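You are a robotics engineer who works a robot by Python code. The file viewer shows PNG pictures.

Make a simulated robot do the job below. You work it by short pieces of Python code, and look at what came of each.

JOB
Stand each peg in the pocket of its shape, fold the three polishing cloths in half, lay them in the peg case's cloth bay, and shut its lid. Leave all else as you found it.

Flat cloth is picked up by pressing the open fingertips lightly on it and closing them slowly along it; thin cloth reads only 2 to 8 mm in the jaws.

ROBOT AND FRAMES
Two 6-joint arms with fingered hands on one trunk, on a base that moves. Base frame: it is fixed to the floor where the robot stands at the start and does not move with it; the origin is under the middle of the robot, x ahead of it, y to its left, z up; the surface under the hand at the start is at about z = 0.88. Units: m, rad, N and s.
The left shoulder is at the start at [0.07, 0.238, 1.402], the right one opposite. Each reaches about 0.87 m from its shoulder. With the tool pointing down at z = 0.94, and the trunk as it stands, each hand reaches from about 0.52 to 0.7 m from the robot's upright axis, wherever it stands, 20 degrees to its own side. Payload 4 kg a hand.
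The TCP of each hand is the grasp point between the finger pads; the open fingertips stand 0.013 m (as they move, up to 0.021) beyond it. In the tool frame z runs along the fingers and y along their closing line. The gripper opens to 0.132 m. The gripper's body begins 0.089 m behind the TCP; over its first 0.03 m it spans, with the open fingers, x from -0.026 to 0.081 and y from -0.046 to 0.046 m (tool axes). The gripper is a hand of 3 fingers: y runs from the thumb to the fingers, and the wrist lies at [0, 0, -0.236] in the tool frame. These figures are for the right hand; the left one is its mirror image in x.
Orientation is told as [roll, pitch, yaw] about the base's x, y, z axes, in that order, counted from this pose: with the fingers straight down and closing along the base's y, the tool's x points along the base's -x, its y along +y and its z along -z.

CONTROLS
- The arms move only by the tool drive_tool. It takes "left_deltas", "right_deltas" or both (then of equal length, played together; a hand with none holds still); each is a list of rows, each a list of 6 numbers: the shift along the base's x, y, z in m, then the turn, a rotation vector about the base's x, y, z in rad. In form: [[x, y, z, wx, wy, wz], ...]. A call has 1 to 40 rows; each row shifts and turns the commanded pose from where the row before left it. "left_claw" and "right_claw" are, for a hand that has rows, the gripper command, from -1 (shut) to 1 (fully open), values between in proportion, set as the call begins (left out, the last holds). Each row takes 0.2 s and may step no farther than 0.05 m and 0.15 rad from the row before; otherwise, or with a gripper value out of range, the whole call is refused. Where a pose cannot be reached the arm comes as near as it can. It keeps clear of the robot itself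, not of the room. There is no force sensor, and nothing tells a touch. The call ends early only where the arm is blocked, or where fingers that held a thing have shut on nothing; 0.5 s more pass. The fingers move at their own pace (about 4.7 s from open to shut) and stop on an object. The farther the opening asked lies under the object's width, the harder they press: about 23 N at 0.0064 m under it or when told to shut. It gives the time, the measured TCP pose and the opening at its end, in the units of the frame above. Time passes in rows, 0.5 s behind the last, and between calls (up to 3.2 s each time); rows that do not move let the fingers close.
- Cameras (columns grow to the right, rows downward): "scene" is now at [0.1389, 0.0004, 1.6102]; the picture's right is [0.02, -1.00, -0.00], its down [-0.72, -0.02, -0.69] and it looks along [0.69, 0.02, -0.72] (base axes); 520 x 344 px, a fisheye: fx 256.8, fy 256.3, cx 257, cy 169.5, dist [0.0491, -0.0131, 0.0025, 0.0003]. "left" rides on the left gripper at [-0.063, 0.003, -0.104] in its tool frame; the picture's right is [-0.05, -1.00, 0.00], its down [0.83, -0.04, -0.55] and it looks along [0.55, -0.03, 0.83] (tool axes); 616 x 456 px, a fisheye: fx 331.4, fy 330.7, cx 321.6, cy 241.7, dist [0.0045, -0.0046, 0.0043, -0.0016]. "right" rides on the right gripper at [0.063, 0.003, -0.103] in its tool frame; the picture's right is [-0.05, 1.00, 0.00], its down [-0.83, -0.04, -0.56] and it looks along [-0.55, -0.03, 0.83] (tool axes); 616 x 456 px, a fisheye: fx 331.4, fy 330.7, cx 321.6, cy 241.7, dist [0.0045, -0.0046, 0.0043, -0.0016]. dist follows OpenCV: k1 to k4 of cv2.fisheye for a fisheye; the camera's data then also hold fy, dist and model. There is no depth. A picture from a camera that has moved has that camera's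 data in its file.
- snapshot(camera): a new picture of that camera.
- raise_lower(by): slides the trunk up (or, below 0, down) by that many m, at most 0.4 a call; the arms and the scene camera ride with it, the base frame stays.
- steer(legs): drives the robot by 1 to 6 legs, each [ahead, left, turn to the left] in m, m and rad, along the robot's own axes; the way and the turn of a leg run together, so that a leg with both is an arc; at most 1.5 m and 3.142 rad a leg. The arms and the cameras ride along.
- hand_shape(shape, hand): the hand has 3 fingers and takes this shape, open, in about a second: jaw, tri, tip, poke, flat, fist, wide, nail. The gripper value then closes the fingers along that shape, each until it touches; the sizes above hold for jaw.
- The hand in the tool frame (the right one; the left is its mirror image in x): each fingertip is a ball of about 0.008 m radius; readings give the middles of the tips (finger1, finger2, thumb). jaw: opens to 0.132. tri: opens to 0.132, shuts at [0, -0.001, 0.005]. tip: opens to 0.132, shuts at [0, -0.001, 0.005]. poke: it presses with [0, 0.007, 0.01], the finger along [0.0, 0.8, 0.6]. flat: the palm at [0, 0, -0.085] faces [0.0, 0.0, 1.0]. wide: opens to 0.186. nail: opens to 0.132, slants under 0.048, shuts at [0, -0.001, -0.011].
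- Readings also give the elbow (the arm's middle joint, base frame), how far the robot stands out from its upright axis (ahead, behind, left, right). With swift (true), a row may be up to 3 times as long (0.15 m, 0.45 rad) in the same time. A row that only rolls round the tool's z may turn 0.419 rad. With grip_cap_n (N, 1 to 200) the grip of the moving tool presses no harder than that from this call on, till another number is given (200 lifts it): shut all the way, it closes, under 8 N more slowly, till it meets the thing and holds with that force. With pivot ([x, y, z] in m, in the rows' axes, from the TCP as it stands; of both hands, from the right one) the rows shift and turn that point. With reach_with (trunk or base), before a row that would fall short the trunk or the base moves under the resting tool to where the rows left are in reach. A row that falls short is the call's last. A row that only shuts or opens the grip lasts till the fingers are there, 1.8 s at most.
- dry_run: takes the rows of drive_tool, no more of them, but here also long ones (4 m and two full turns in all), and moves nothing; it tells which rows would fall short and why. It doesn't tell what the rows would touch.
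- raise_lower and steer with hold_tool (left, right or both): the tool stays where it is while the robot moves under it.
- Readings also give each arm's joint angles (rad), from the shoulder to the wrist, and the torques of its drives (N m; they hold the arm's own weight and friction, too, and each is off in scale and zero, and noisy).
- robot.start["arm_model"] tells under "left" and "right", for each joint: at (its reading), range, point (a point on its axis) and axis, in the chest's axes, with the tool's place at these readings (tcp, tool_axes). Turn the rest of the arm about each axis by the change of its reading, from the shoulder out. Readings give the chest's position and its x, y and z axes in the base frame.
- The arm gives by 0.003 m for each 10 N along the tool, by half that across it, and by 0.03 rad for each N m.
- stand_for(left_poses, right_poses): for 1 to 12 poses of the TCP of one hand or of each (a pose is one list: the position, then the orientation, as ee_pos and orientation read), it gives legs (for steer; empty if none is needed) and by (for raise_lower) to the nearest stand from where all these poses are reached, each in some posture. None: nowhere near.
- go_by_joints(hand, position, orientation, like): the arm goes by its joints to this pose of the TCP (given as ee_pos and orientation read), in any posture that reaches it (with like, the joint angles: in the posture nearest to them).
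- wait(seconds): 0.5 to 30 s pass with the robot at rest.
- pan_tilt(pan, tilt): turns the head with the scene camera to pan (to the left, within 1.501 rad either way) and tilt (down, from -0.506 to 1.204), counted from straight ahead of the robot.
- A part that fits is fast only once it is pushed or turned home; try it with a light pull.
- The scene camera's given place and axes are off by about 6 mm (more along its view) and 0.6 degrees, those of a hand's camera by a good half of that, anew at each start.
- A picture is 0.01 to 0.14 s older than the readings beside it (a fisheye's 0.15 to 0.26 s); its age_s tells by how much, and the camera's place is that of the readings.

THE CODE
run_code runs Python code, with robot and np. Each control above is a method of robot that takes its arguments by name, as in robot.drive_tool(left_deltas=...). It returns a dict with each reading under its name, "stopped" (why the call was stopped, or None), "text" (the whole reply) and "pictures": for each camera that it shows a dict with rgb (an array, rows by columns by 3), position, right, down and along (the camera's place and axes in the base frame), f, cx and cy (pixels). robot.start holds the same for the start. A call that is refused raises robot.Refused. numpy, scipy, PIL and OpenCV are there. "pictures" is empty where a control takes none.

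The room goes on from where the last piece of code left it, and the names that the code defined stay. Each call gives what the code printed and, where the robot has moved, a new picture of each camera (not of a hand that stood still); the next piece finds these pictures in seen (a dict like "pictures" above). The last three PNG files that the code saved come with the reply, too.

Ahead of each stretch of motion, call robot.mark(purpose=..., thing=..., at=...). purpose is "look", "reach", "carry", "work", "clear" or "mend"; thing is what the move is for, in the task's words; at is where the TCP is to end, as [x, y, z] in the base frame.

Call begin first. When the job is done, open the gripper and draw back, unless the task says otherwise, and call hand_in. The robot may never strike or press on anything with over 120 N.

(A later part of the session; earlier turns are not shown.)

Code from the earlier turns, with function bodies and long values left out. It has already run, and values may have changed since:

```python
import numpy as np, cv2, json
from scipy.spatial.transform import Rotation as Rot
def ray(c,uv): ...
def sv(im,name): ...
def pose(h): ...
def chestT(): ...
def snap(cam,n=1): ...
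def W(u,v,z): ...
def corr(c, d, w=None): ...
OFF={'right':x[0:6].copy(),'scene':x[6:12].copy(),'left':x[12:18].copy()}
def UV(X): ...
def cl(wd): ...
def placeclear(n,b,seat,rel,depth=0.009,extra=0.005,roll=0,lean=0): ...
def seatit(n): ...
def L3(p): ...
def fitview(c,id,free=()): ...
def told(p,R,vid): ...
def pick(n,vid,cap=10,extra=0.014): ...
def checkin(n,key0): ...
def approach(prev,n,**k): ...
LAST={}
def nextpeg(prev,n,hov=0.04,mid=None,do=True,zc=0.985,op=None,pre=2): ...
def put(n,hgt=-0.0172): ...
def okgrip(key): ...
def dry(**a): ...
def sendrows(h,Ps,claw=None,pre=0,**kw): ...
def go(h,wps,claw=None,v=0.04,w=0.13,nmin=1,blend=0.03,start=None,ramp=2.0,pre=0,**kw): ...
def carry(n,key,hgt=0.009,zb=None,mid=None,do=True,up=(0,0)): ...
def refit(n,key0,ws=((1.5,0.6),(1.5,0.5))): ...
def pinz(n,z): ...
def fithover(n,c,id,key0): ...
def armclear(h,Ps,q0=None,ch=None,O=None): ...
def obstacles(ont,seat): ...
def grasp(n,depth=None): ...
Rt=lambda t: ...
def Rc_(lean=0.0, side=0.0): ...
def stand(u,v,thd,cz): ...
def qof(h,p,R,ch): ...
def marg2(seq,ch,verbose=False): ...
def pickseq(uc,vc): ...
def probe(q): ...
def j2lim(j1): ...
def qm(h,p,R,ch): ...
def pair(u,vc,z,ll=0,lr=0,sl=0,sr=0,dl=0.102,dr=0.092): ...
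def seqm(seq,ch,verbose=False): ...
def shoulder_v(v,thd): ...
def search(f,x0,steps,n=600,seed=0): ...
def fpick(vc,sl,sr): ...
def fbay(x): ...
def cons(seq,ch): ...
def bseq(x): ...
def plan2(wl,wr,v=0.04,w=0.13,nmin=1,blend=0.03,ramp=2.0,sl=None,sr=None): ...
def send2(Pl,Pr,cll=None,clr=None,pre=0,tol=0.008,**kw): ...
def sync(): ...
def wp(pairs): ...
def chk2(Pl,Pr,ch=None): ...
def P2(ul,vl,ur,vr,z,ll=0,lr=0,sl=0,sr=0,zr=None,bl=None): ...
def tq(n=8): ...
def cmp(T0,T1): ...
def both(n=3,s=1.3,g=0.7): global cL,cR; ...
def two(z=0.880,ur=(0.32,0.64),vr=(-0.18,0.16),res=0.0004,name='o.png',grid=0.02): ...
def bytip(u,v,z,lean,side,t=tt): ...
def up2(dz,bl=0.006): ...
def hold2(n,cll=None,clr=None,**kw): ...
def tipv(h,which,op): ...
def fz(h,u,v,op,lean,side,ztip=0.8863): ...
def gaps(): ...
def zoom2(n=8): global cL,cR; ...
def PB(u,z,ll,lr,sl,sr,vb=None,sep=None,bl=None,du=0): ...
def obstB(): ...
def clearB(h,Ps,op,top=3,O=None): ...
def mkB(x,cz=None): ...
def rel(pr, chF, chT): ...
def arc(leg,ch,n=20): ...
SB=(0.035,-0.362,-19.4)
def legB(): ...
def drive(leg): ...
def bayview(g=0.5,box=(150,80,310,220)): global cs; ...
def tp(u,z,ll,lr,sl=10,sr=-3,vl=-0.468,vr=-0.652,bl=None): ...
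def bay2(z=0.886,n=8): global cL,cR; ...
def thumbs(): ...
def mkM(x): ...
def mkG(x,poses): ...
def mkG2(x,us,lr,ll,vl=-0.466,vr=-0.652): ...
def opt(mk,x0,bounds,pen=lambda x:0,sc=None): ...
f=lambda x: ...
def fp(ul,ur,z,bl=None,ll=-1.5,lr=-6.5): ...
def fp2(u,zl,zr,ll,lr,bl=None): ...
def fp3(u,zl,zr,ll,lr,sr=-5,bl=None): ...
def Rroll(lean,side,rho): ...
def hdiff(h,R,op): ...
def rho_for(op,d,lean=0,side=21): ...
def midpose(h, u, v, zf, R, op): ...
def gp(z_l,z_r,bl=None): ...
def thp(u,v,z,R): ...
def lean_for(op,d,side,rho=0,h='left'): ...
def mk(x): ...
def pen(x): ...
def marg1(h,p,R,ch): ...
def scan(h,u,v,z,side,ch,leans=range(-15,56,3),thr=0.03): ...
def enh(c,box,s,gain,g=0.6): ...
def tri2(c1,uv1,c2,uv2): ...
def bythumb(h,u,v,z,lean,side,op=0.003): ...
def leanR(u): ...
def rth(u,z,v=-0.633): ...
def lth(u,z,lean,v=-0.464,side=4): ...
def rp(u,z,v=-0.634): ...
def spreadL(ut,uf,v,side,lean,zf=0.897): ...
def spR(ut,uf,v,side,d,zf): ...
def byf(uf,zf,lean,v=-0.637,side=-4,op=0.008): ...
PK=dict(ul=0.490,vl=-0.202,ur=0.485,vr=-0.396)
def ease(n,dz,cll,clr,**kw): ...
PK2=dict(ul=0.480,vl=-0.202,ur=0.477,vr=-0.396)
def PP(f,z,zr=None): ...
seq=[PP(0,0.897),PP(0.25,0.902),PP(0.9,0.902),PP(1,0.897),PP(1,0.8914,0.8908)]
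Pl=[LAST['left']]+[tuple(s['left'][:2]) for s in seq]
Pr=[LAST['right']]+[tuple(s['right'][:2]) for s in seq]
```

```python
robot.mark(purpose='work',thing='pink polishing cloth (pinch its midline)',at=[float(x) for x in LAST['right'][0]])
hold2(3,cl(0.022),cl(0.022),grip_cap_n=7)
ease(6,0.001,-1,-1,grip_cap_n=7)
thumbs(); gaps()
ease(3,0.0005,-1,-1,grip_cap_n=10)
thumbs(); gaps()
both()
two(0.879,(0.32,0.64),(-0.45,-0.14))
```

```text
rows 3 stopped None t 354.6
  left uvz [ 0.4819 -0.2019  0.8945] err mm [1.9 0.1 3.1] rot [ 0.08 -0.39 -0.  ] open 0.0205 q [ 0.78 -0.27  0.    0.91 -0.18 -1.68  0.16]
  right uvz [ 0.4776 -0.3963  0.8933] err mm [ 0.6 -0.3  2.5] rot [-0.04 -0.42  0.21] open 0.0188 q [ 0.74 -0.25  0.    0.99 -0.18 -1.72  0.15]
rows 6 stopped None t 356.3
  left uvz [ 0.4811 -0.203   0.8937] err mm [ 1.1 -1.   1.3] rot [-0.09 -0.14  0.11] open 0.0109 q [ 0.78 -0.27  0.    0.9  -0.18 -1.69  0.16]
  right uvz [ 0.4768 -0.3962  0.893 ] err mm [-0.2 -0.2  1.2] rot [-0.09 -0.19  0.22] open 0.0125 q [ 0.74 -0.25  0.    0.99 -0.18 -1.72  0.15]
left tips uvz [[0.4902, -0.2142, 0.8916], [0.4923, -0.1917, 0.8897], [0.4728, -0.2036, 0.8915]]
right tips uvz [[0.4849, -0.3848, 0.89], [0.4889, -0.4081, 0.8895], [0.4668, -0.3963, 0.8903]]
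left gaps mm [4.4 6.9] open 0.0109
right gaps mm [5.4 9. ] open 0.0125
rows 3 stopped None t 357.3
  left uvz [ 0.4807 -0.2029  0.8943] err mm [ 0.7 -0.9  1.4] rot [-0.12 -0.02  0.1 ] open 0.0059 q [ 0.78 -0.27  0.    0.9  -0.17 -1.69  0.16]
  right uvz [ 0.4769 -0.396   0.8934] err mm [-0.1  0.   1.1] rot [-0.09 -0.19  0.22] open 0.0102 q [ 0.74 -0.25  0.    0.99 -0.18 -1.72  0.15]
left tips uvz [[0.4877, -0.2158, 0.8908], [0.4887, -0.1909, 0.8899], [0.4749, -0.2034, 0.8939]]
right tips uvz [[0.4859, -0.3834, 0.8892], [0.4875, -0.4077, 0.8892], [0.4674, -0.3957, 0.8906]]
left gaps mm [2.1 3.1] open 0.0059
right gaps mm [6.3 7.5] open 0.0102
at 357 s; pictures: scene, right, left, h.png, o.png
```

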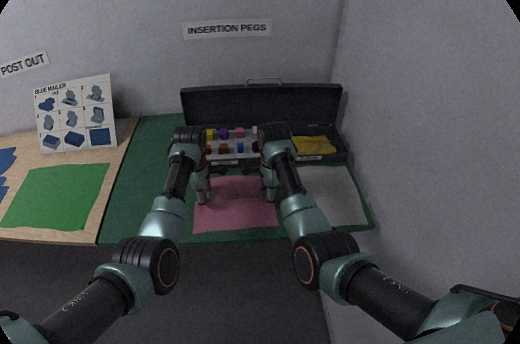

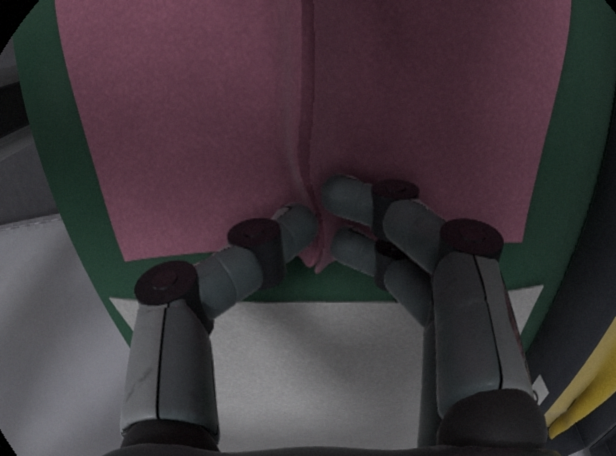

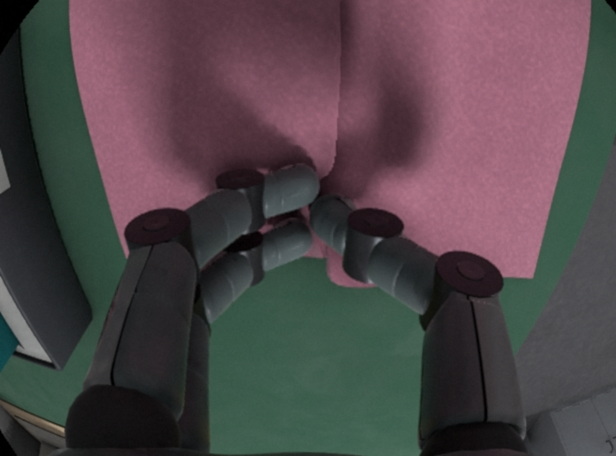

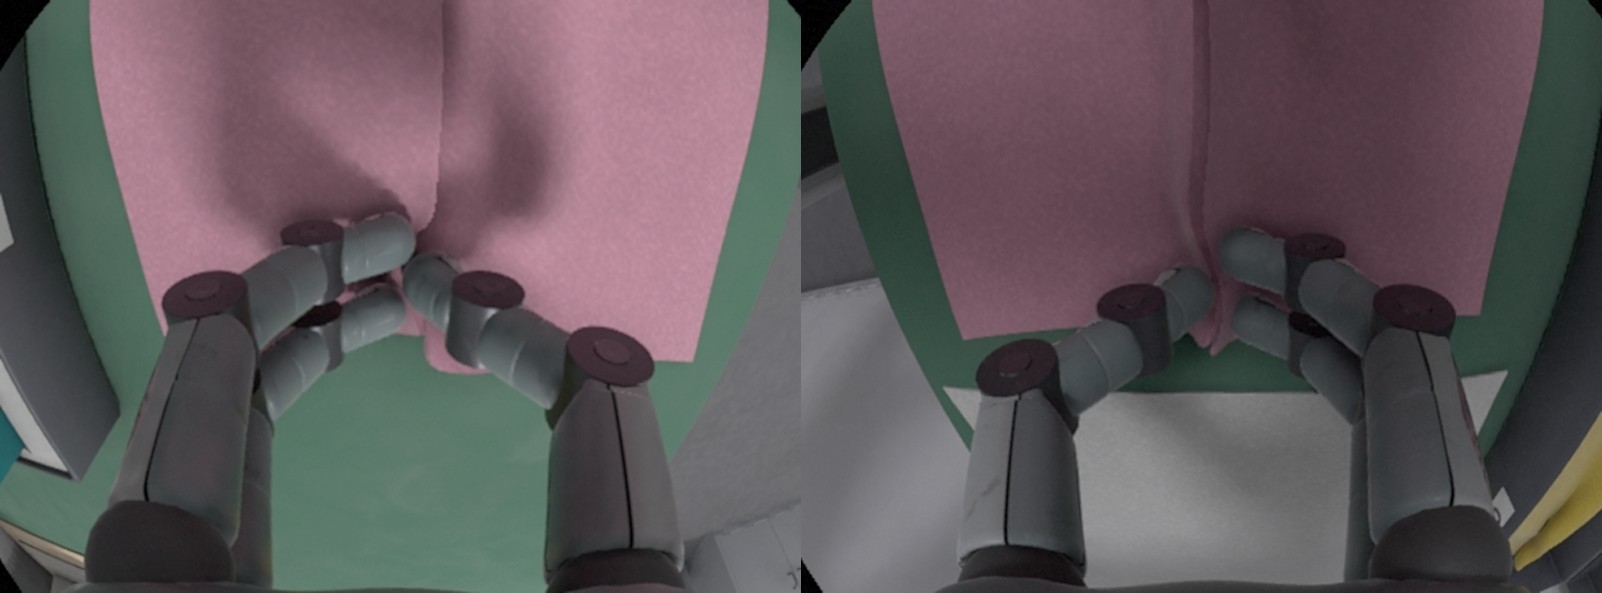

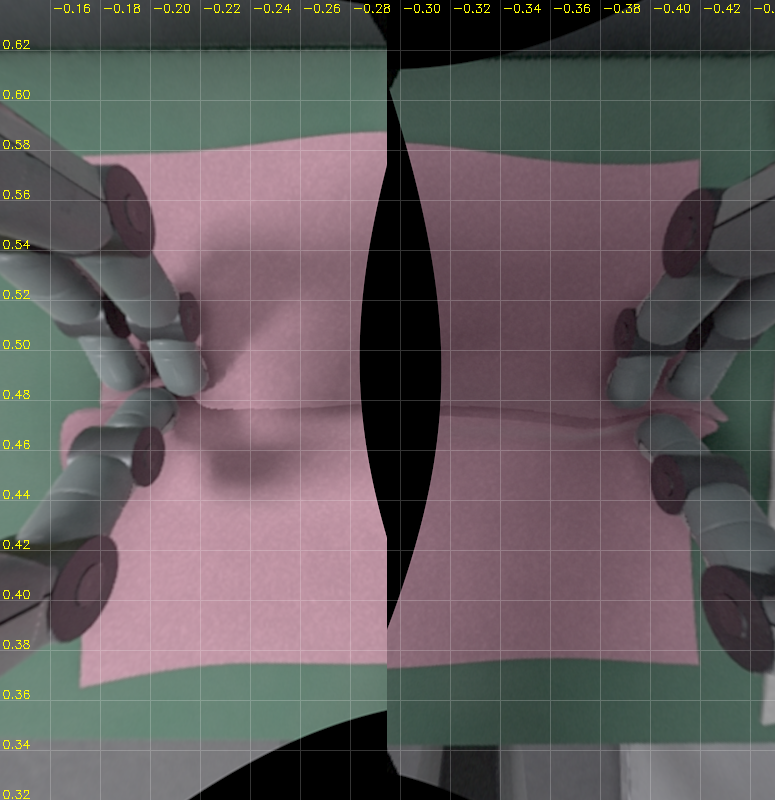

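```python
cL=snap('left',10); cR=snap('right',10)
a=enh(cL,(230,100,430,320),4,1.3); b=enh(cR,(220,100,420,320),4,1.8)
sv(np.hstack([a,b]),'z.png')
cs=snap('scene',10); sv(enh(cs,(170,150,310,250),8,1.4),'s.png')
```

```text
at 357 s; pictures: z.png, s.png
```

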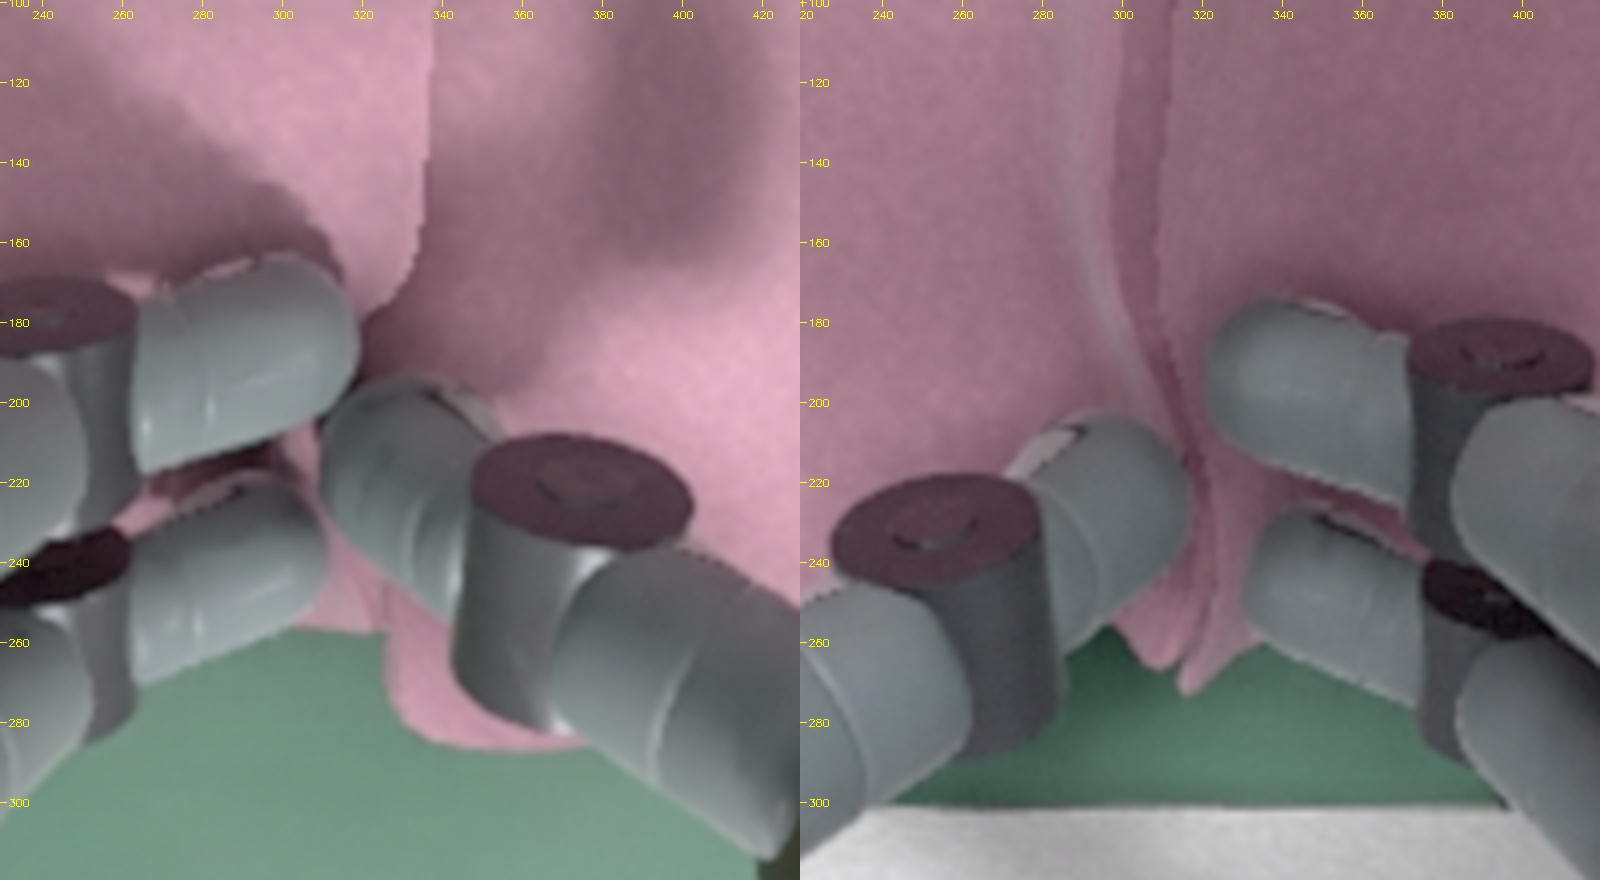

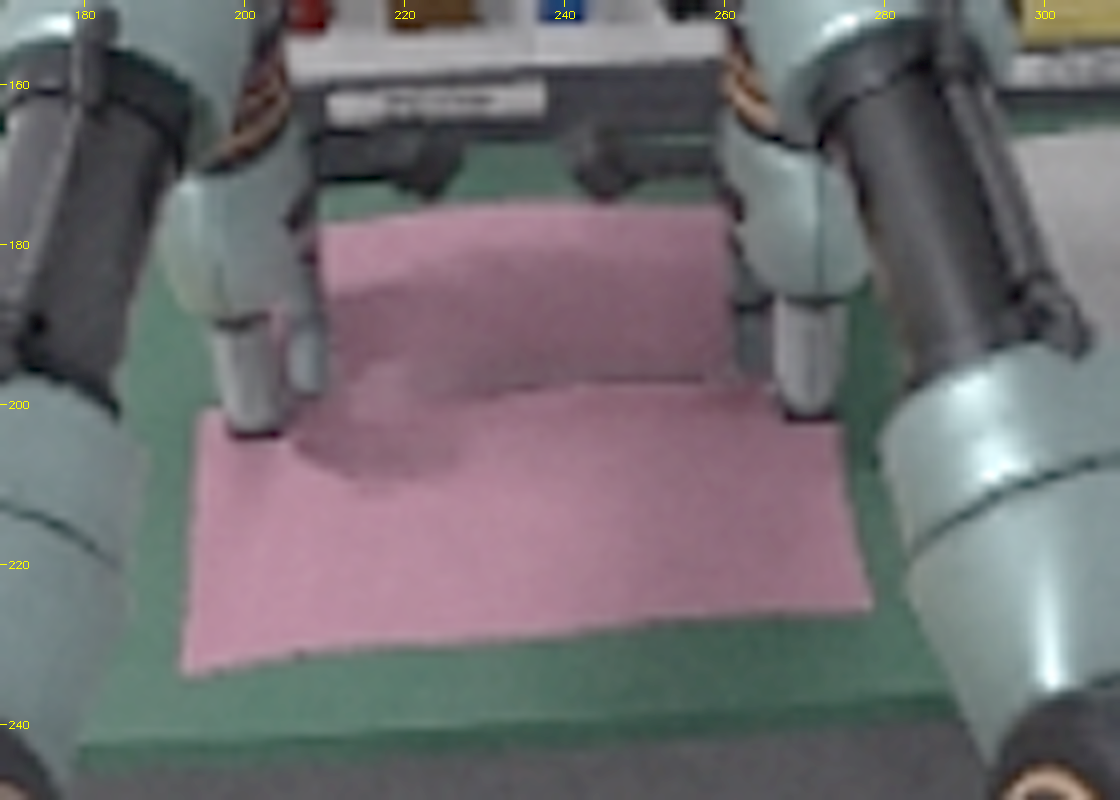

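```python
robot.mark(purpose='carry',thing='pink polishing cloth',at=[float(x) for x in LAST['right'][0]+np.array([0,0,0.03])])
dz=[0,0.003,0.008,0.015,0.023,0.029,0.032]
Pl=[(LAST['left'][0]+np.array([0,0,d]),LAST['left'][1]) for d in dz]
Pr=[(LAST['right'][0]+np.array([0,0,d]),LAST['right'][1]) for d in dz]
send2(Pl,Pr,grip_cap_n=8)
thumbs(); gaps()
both()
two(0.879,(0.32,0.64),(-0.45,-0.14))
```

```text
rows 6 stopped None t 359.6
  left uvz [ 0.4802 -0.2025  0.9251] err mm [ 0.2 -0.5  0.2] rot [-0.14  0.09  0.1 ] open 0.0026 q [ 0.79 -0.28  0.    0.98 -0.18 -1.78  0.15]
  right uvz [ 0.4778 -0.3958  0.9249] err mm [0.8 0.2 0.6] rot [-0.1  -0.14  0.22] open 0.0076 q [ 0.76 -0.26  0.    1.06 -0.19 -1.81  0.14]
left tips uvz [[0.4849, -0.2149, 0.9223], [0.487, -0.1902, 0.9206], [0.4738, -0.2023, 0.9239]]
right tips uvz [[0.486, -0.3838, 0.9208], [0.4862, -0.4074, 0.9206], [0.4682, -0.3955, 0.9221]]
left gaps mm [0.8 2.2] open 0.0026
right gaps mm [5.3 5.6] open 0.0076
at 360 s; pictures: scene, right, left, h.png, o.png
```

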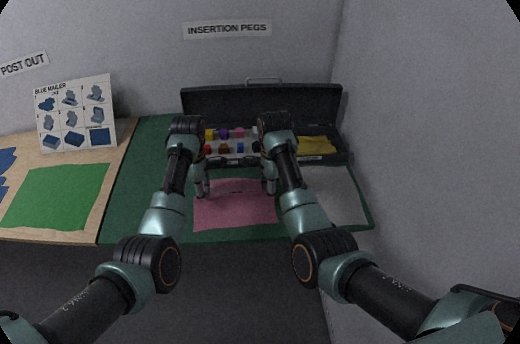

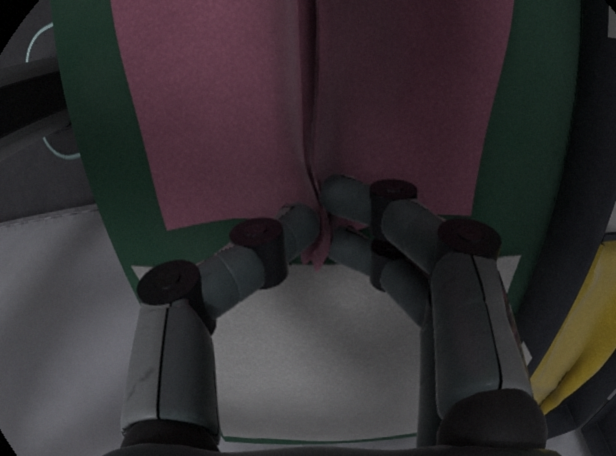

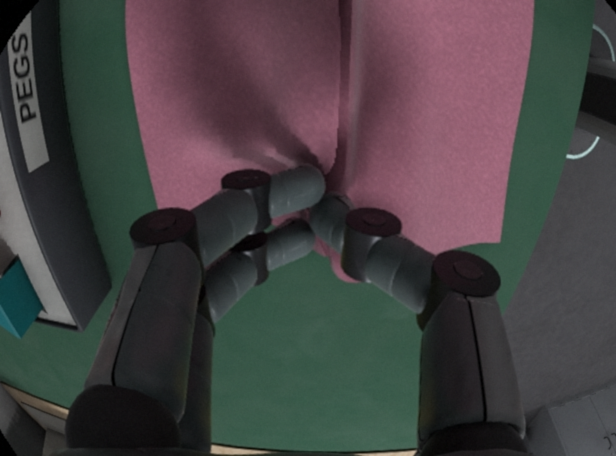

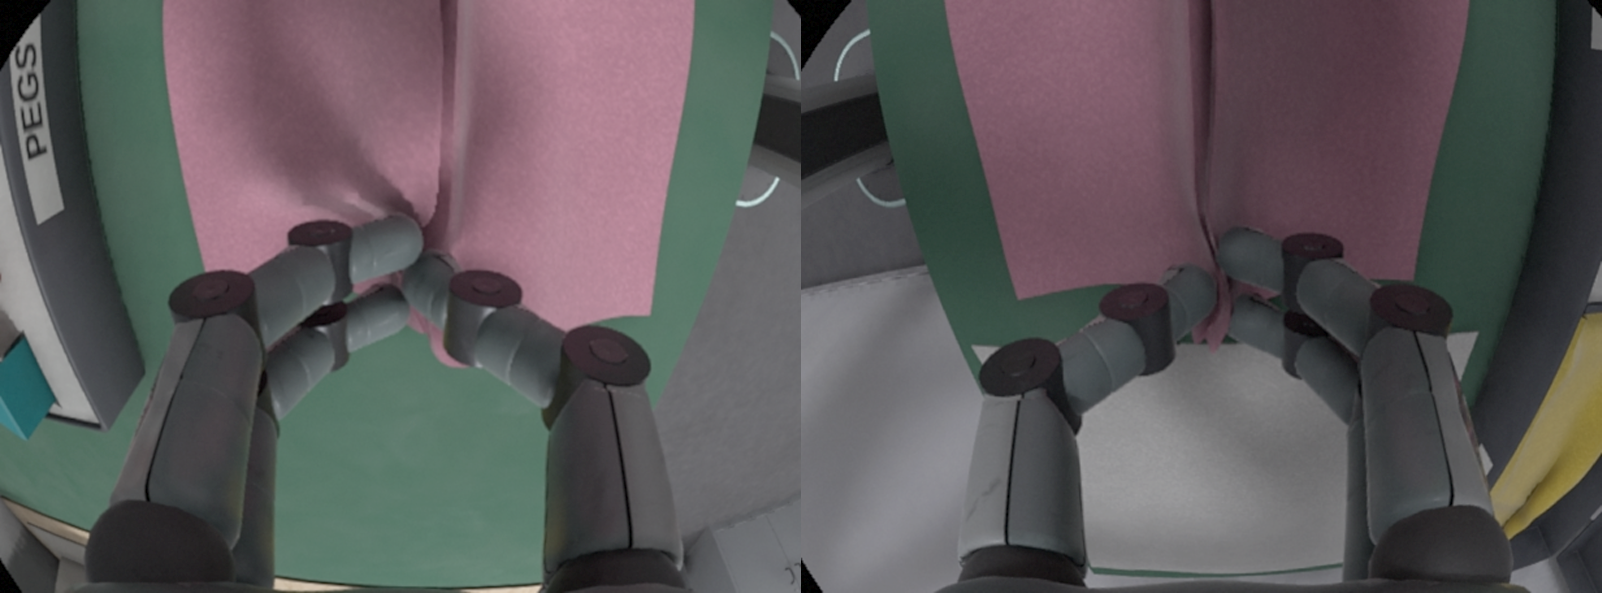

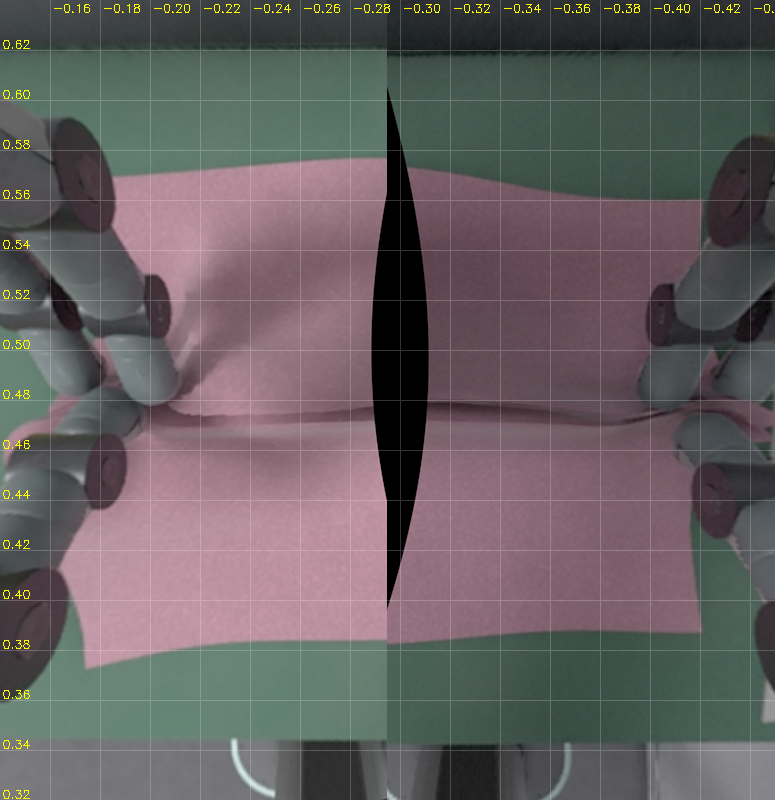

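```python
VB=-0.556; SEP=0.194
chB=stand(SB[0],SB[1],SB[2],1.3173); chN=chestT()
print(chB,chN)
for (u,z) in [(0.715,1.085),(0.715,1.07),(0.74,1.07),(0.76,1.05),(0.778,1.02),(0.778,1.0),(0.765,0.99),(0.745,0.975),(0.72,0.955),(0.69,0.935),(0.665,0.92)]:
    print(u,z,'L',scan('left',u,VB+SEP/2,z,8,chB),'R',scan('right',u,VB-SEP/2,z,-3,chB))
CAR=PB(0.715,1.075,18,24,8,-3)
C0=rel(CAR,chB,chN)
for h in C0: print(h,np.round(UV(C0[h][0]),3))
print(legB())
```

```text
(array([ 0.10587274, -0.34793672,  1.3173    ]), array([[ 0.99027259,  0.13914095,  0.        ],
       [-0.13914095,  0.99027259,  0.        ],
       [ 0.        ,  0.        ,  1.        ]])) (array([-0.0767, -0.3212,  1.3174]), array([[ 0.97706924, -0.21289452,  0.00340982],
       [ 0.2128933 ,  0.97707519,  0.00072255],
       [-0.00348548,  0.00001994,  0.99999393]]))
0.715 1.085 L (18, 0.068, (-6, 21)) R (24, 0.094, (18, 36))
0.715 1.07 L (18, 0.083, (-6, 21)) R (24, 0.091, (18, 36))
0.74 1.07 L (18, 0.113, (0, 27)) R (30, 0.092, (27, 42))
0.76 1.05 L (18, 0.162, (6, 33)) R (36, 0.088, (33, 48))
0.778 1.02 L (21, 0.176, (12, 36)) R (45, 0.074, (39, 54))
0.778 1.0 L (21, 0.172, (12, 36)) R (45, 0.077, (42, 54))
0.765 0.99 L (18, 0.171, (9, 33)) R (42, 0.073, (36, 51))
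0.745 0.975 L (15, 0.156, (3, 27)) R (36, 0.073, (30, 45))
0.72 0.955 L (9, 0.154, (0, 21)) R (27, 0.073, (24, 36))
0.69 0.935 L (0, 0.145, (-6, 15)) R (21, 0.077, (18, 30))
0.665 0.92 L (-3, 0.123, (-12, 9)) R (15, 0.078, (12, 21))
left [ 0.532 -0.155  1.073]
right [ 0.599 -0.337  1.073]
[0.18515754948067487, -0.03299525887219456, -0.35159387488689986]
at 360 s; pictures: none, as the robot has not moved
```

```python
CAR=PB(0.715,1.082,16,24,8,-3)
C0=rel(CAR,chB,chN)
def mixp(A,B,f,z=None,fr=None):
    o={}
    fr=f if fr is None else fr
    for h in ('left','right'):
        p=A[h][0]+f*(B[h][0]-A[h][0])
        if z is not None: p=np.r_[p[:2],z]
        R=Rot.from_rotvec(fr*Rot.from_matrix(B[h][1]@A[h][1].T).as_rotvec()).as_matrix()@A[h][1]
        o[h]=(p,R)
    return o
print(C0['left'].__class__, len(C0['left']))
V1=mixp(LAST,C0,0.08,0.985,0.25)
V2=mixp(LAST,C0,0.45,1.045,0.6)
Pl,Pr=plan2(*wp([V1,V2,C0]),v=0.018,w=0.08,ramp=3.0)
print(len(Pl)); chk2(Pl,Pr)
for a,b in zip(Pl,Pr): print(np.round(UV(a[0]),3),np.round(UV(b[0]),3),round(float(np.linalg.norm(a[0]-b[0])),4))
```

```text
<class 'tuple'> 2
16
left rows 15 ok True margin 0.08 j7 0.15..0.44 maxstep 0.05 end [ 0.9  -0.22  0.    1.29 -0.16 -1.88  0.44]
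   j2 margin 0.015  j6 min -1.93  j4 min 0.96
right rows 15 ok True margin 0.12 j7 -0.12..0.15 maxstep 0.06 end [ 1.09 -0.27  0.    0.86 -0.02 -1.56 -0.12]
   j2 margin 0.027  j6 min -1.87  j4 min 0.86
[ 0.48  -0.202  0.925] [ 0.477 -0.396  0.924] 0.194
[ 0.48  -0.202  0.929] [ 0.478 -0.396  0.929] 0.1939
[ 0.481 -0.201  0.94 ] [ 0.479 -0.395  0.939] 0.1938
[ 0.482 -0.2    0.956] [ 0.482 -0.394  0.955] 0.1935
[ 0.484 -0.198  0.973] [ 0.486 -0.392  0.972] 0.1933
[ 0.487 -0.196  0.989] [ 0.492 -0.389  0.988] 0.1929
[ 0.49  -0.193  1.003] [ 0.5   -0.385  1.003] 0.1921
[ 0.494 -0.189  1.016] [ 0.51  -0.38   1.016] 0.1914
[ 0.499 -0.185  1.029] [ 0.521 -0.375  1.029] 0.1911
[ 0.504 -0.18   1.041] [ 0.532 -0.369  1.041] 0.1912
[ 0.509 -0.175  1.051] [ 0.545 -0.363  1.051] 0.191
[ 0.515 -0.17   1.059] [ 0.559 -0.356  1.059] 0.1911
[ 0.521 -0.165  1.066] [ 0.574 -0.349  1.066] 0.1918
[ 0.527 -0.16   1.073] [ 0.587 -0.343  1.073] 0.1928
[ 0.53  -0.156  1.078] [ 0.595 -0.339  1.078] 0.1936
[ 0.532 -0.155  1.08 ] [ 0.599 -0.337  1.08 ] 0.194
at 360 s; pictures: none, as the robot has not moved
```

```python
robot.mark(purpose='carry',thing='pink polishing cloth (hanging folded in half)',at=[float(x) for x in C0['right'][0]])
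send2(Pl,Pr,grip_cap_n=6)
thumbs(); gaps()
both()
cs=snap('scene',6); sv(enh(cs,(150,80,350,250),5,1.4),'s.png')
```

```text
rows 15 stopped None t 363.0
  left uvz [ 0.532  -0.1549  1.0796] err mm [ 0.  -0.  -0.2] rot [-0.1   0.2  -0.08] open 0.0 q [ 0.89 -0.22  0.    1.31 -0.16 -1.9   0.44]
  right uvz [ 0.5994 -0.3367  1.0798] err mm [0.2 0.1 0.3] rot [-0.17  0.   -0.  ] open 0.0073 q [ 1.08 -0.27  0.    0.89 -0.03 -1.58 -0.12]
left tips uvz [[0.5404, -0.1649, 1.0787], [0.5361, -0.1413, 1.0752], [0.5275, -0.1575, 1.0753]]
right tips uvz [[0.6039, -0.3224, 1.0798], [0.6121, -0.3444, 1.0786], [0.5919, -0.3388, 1.0735]]
left gaps mm [-0.8  2.4] open 0.0
right gaps mm [5.3 5.6] open 0.0073
at 364 s; pictures: scene, right, left, h.png, s.png
```

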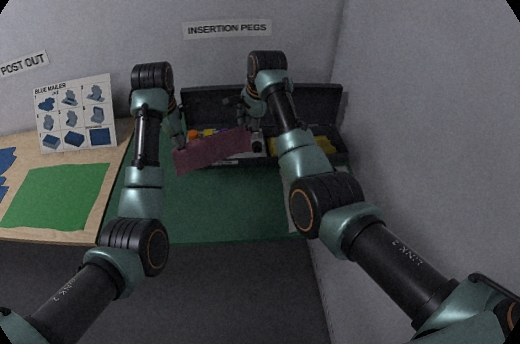

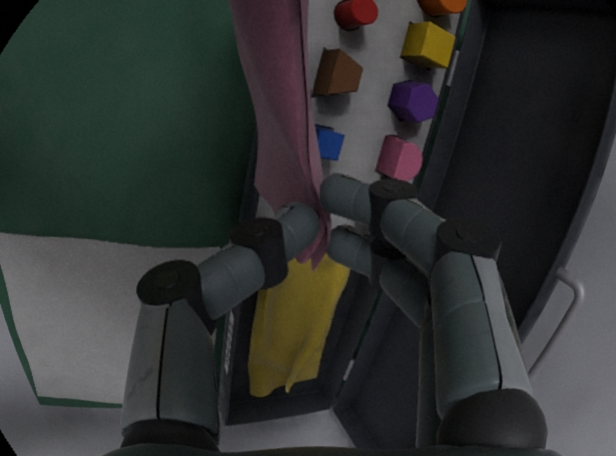

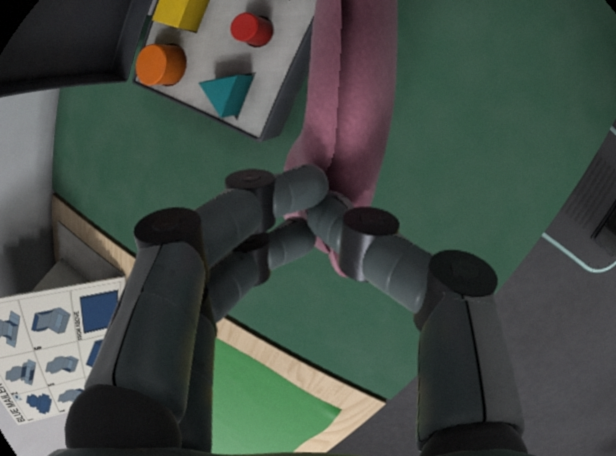

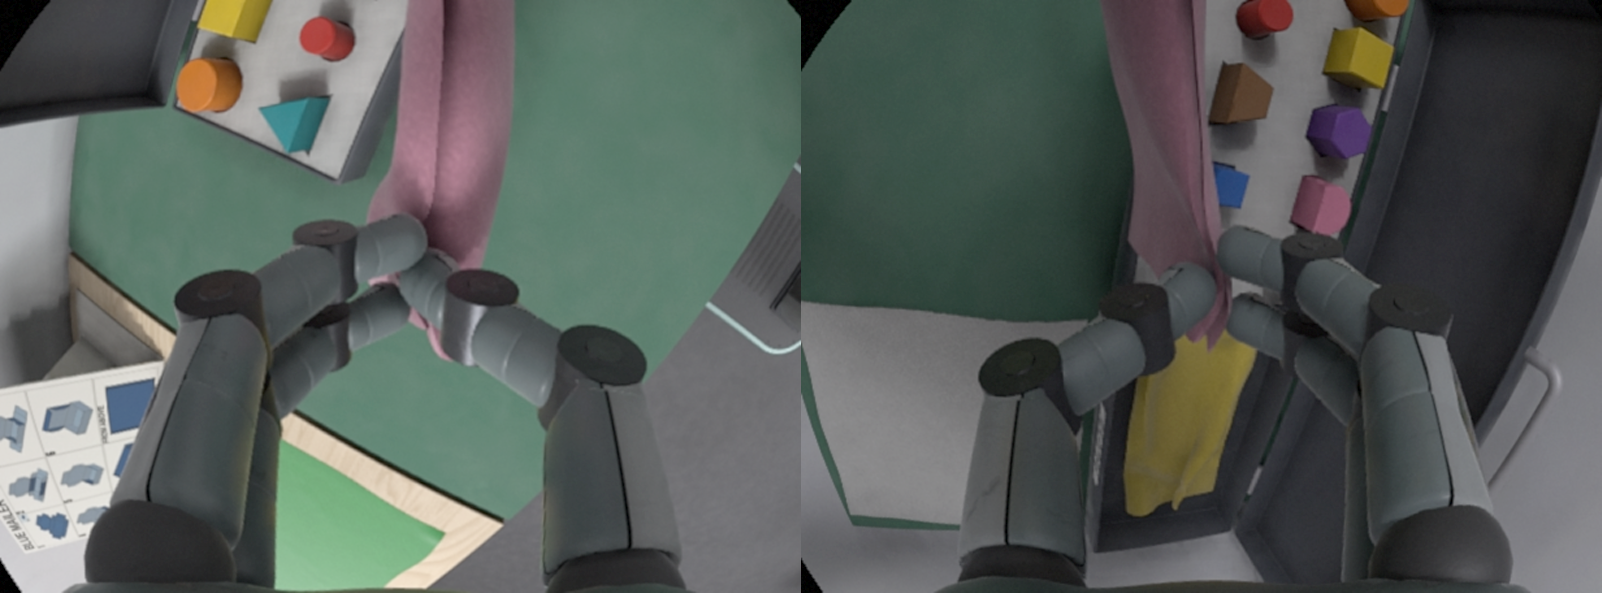

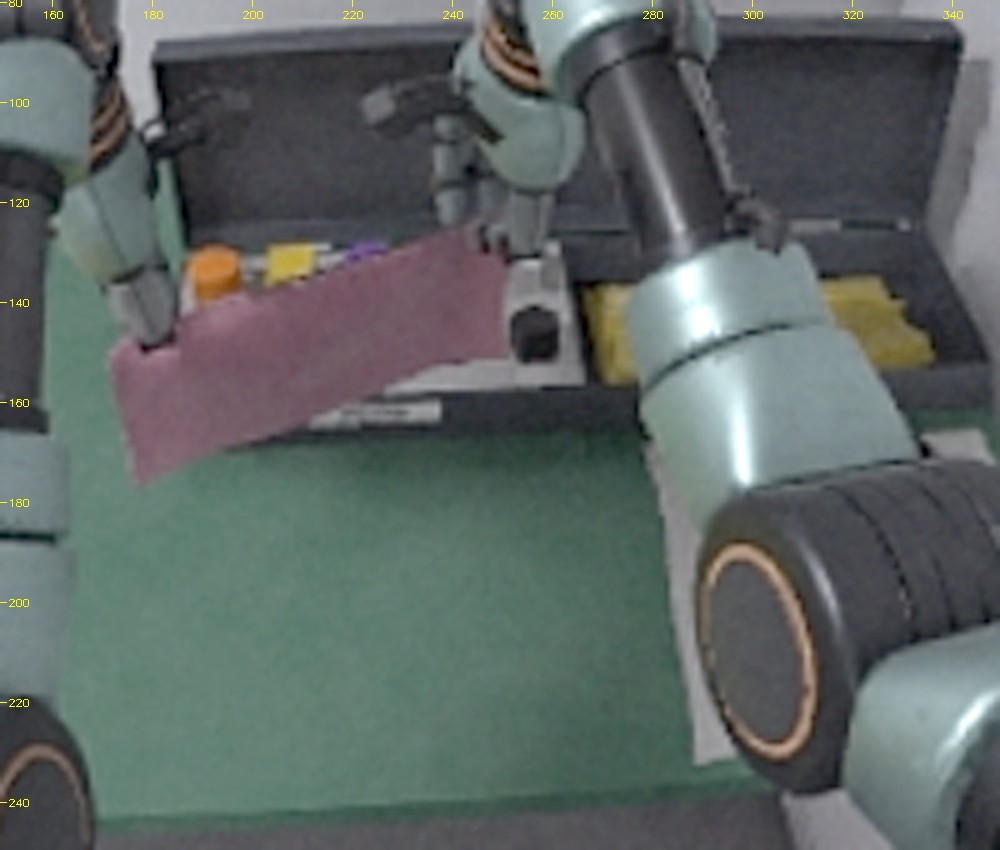

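```python
def onplane(c,px,off=0.0):
    a=pose('left')[0]; b=pose('right')[0]
    d=(b-a); d[2]=0; d/=np.linalg.norm(d); n=np.array([-d[1],d[0],0])
    o=np.array(c['position']); r=ray(c,px)
    if isinstance(r,tuple): o,r=r
    t=((a+n*off-o)@n)/(r@n); X=o+t*r
    return X,(X-a)@d
print(OFF.keys())
cc=corr(cs,OFF['scene']) if 'scene' in OFF else cs
for px in [(177.5,176.5),(195,169.5),(215,162),(235,154),(251,151),(172,150),(190,140),(215,134),(243,125)]:
    X,s=onplane(cc,px,-0.005); print(px,np.round(UV(X),3),round(s,3),'below TCP',round(1.0797-X[2],3))
cL=snap('left',8); cR=snap('right',8)
a=enh(cL,(220,0,440,300),3,1.4); b=enh(cR,(200,0,420,300),3,2.0)
sv(np.hstack([a,b]),'z.png')
```

```text
dict_keys(['right', 'scene', 'left'])
(177.5, 176.5) [ 0.516 -0.127  0.961] -0.032 below TCP 0.118
(195, 169.5) [ 0.536 -0.18   0.967] 0.025 below TCP 0.113
(215, 162) [ 0.558 -0.241  0.972] 0.089 below TCP 0.108
(235, 154) [ 0.581 -0.303  0.98 ] 0.156 below TCP 0.1
(251, 151) [ 0.6   -0.354  0.972] 0.21 below TCP 0.108
(172, 150) [ 0.518 -0.132  1.066] -0.026 below TCP 0.014
(190, 140) [ 0.537 -0.183  1.081] 0.028 below TCP -0.001
(215, 134) [ 0.562 -0.251  1.077] 0.1 below TCP 0.003
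(243, 125) [ 0.592 -0.33   1.082] 0.185 below TCP -0.002
at 364 s; pictures: z.png
```

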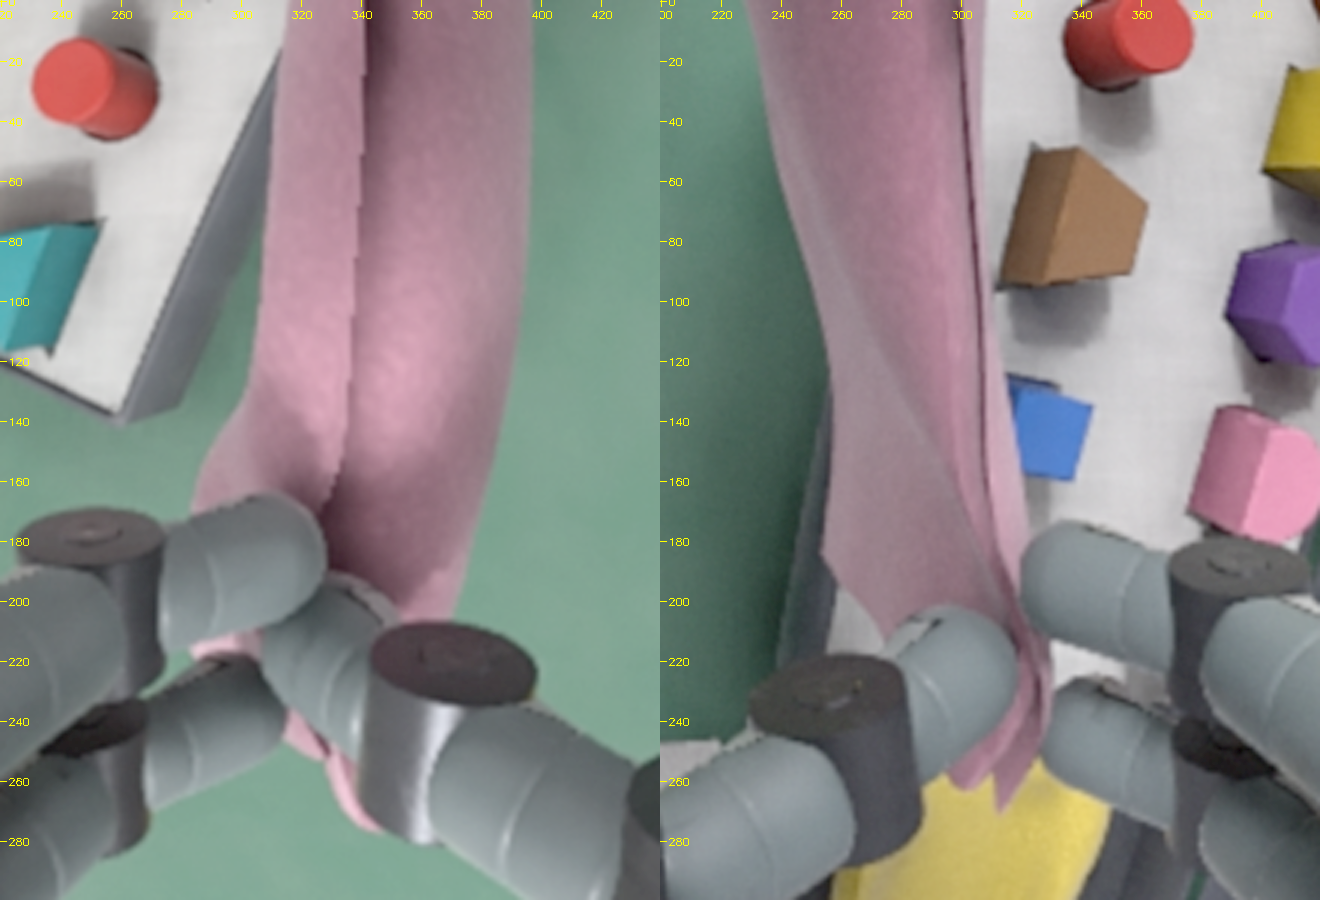

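```python
robot.mark(purpose='carry',thing='pink polishing cloth to the cloth bay',at=[float(x) for x in CAR['right'][0]])
drive([legB()])
thumbs(); gaps()
both()
cs=snap('scene',6); sv(enh(cs,(120,60,340,230),5,1.4),'s.png')
```

```text
stopped None t 366.3 stand [ 0.029  -0.3651  0.    ] theta -19.88
  left [ 0.7149 -0.4625  1.08  ] 0.0 [ 15.9  -7.9 -78.7]
  right [ 0.7147 -0.6562  1.0798] 0.0073 [ 23.8   2.9 -78.7]
left tips uvz [[0.7193, -0.4748, 1.0791], [0.7235, -0.4512, 1.0756], [0.7098, -0.4634, 1.0757]]
right tips uvz [[0.7239, -0.6443, 1.0798], [0.724, -0.6679, 1.0786], [0.707, -0.6556, 1.0735]]
left gaps mm [-0.8  2.4] open 0.0
right gaps mm [5.3 5.6] open 0.0073
at 367 s; pictures: scene, right, left, h.png, s.png
```

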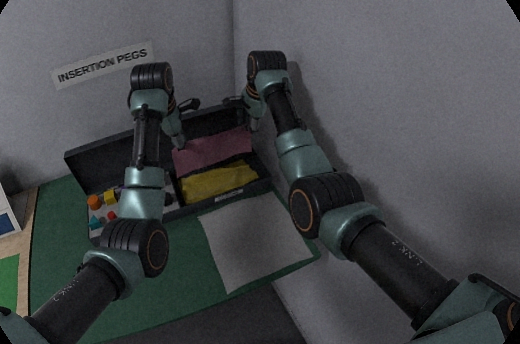

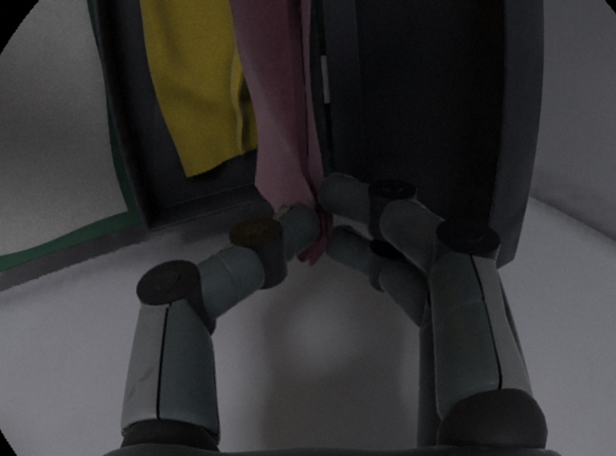

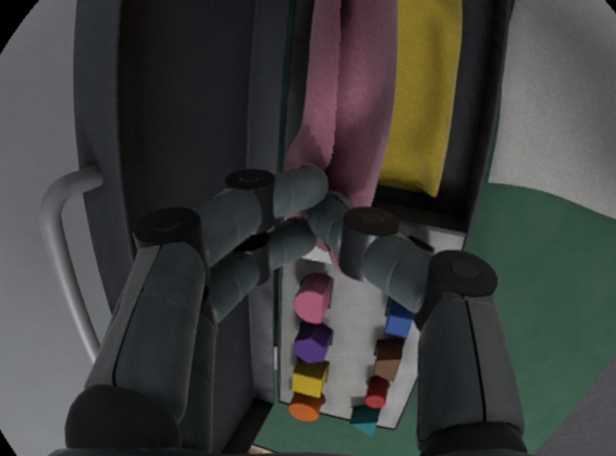

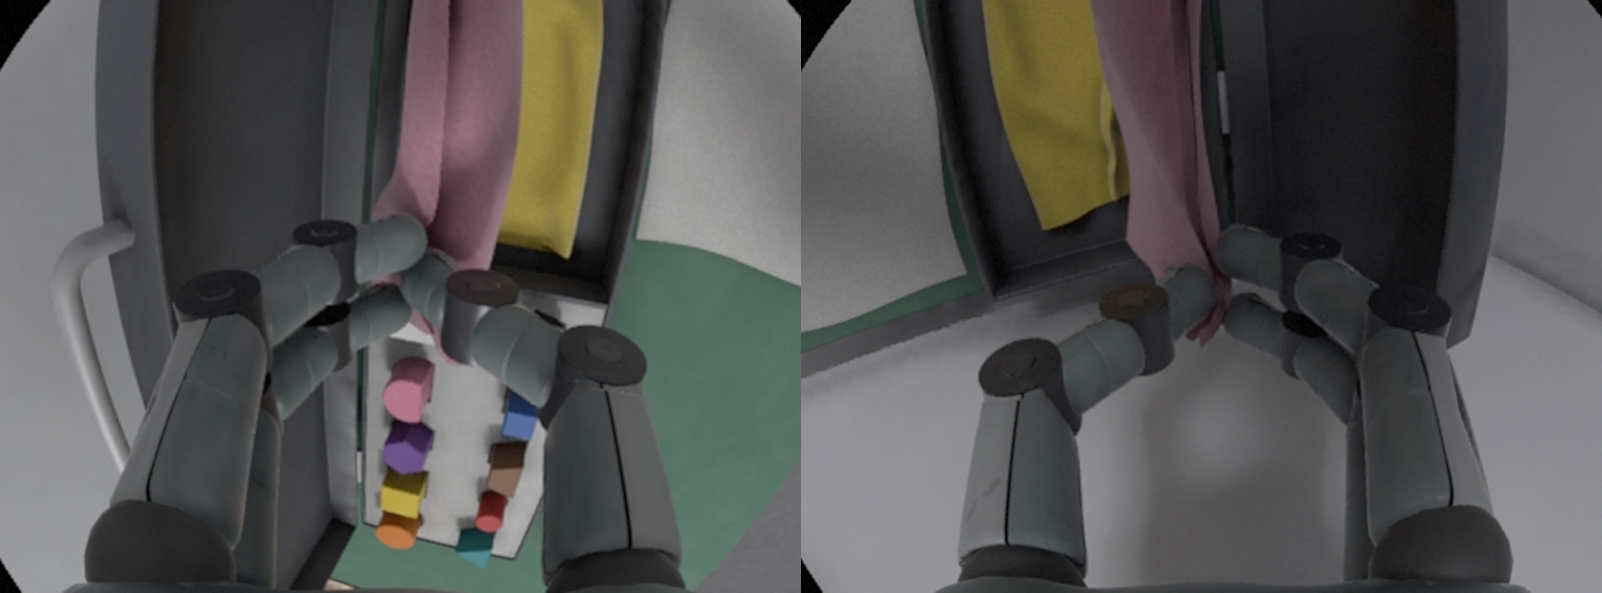

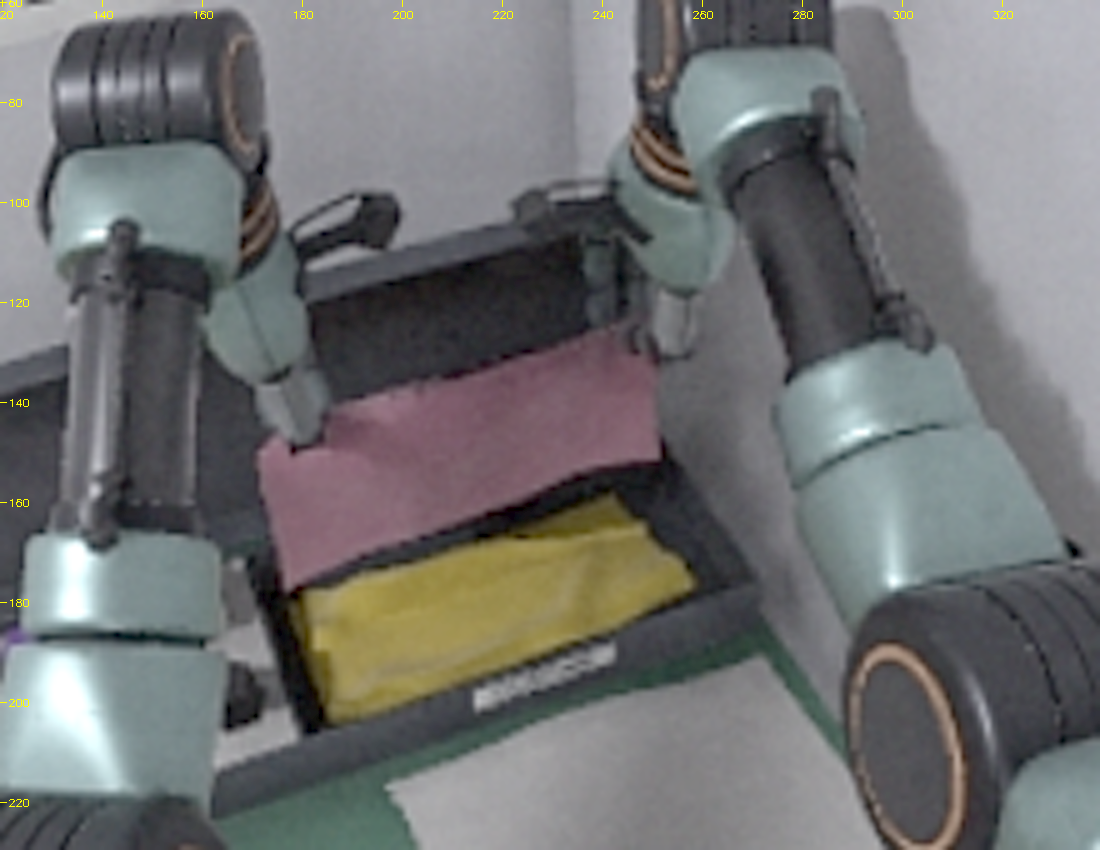

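```python
cL=snap('left',10); cR=snap('right',10); cs=snap('scene',10)
a=enh(cL,(240,0,440,300),3,1.4); b=enh(cR,(200,0,400,300),3,2.2)
sv(np.hstack([a,b]),'z.png')
print(tri2(corr(cs,OFF['scene']),(251.5,151.5),corr(cR,OFF['right']),(253,184)))
bay2(0.9235)
```

```text
(array([ 0.7102, -0.6748,  0.9683]), 0.1)
at 367 s; pictures: z.png, o.png
```

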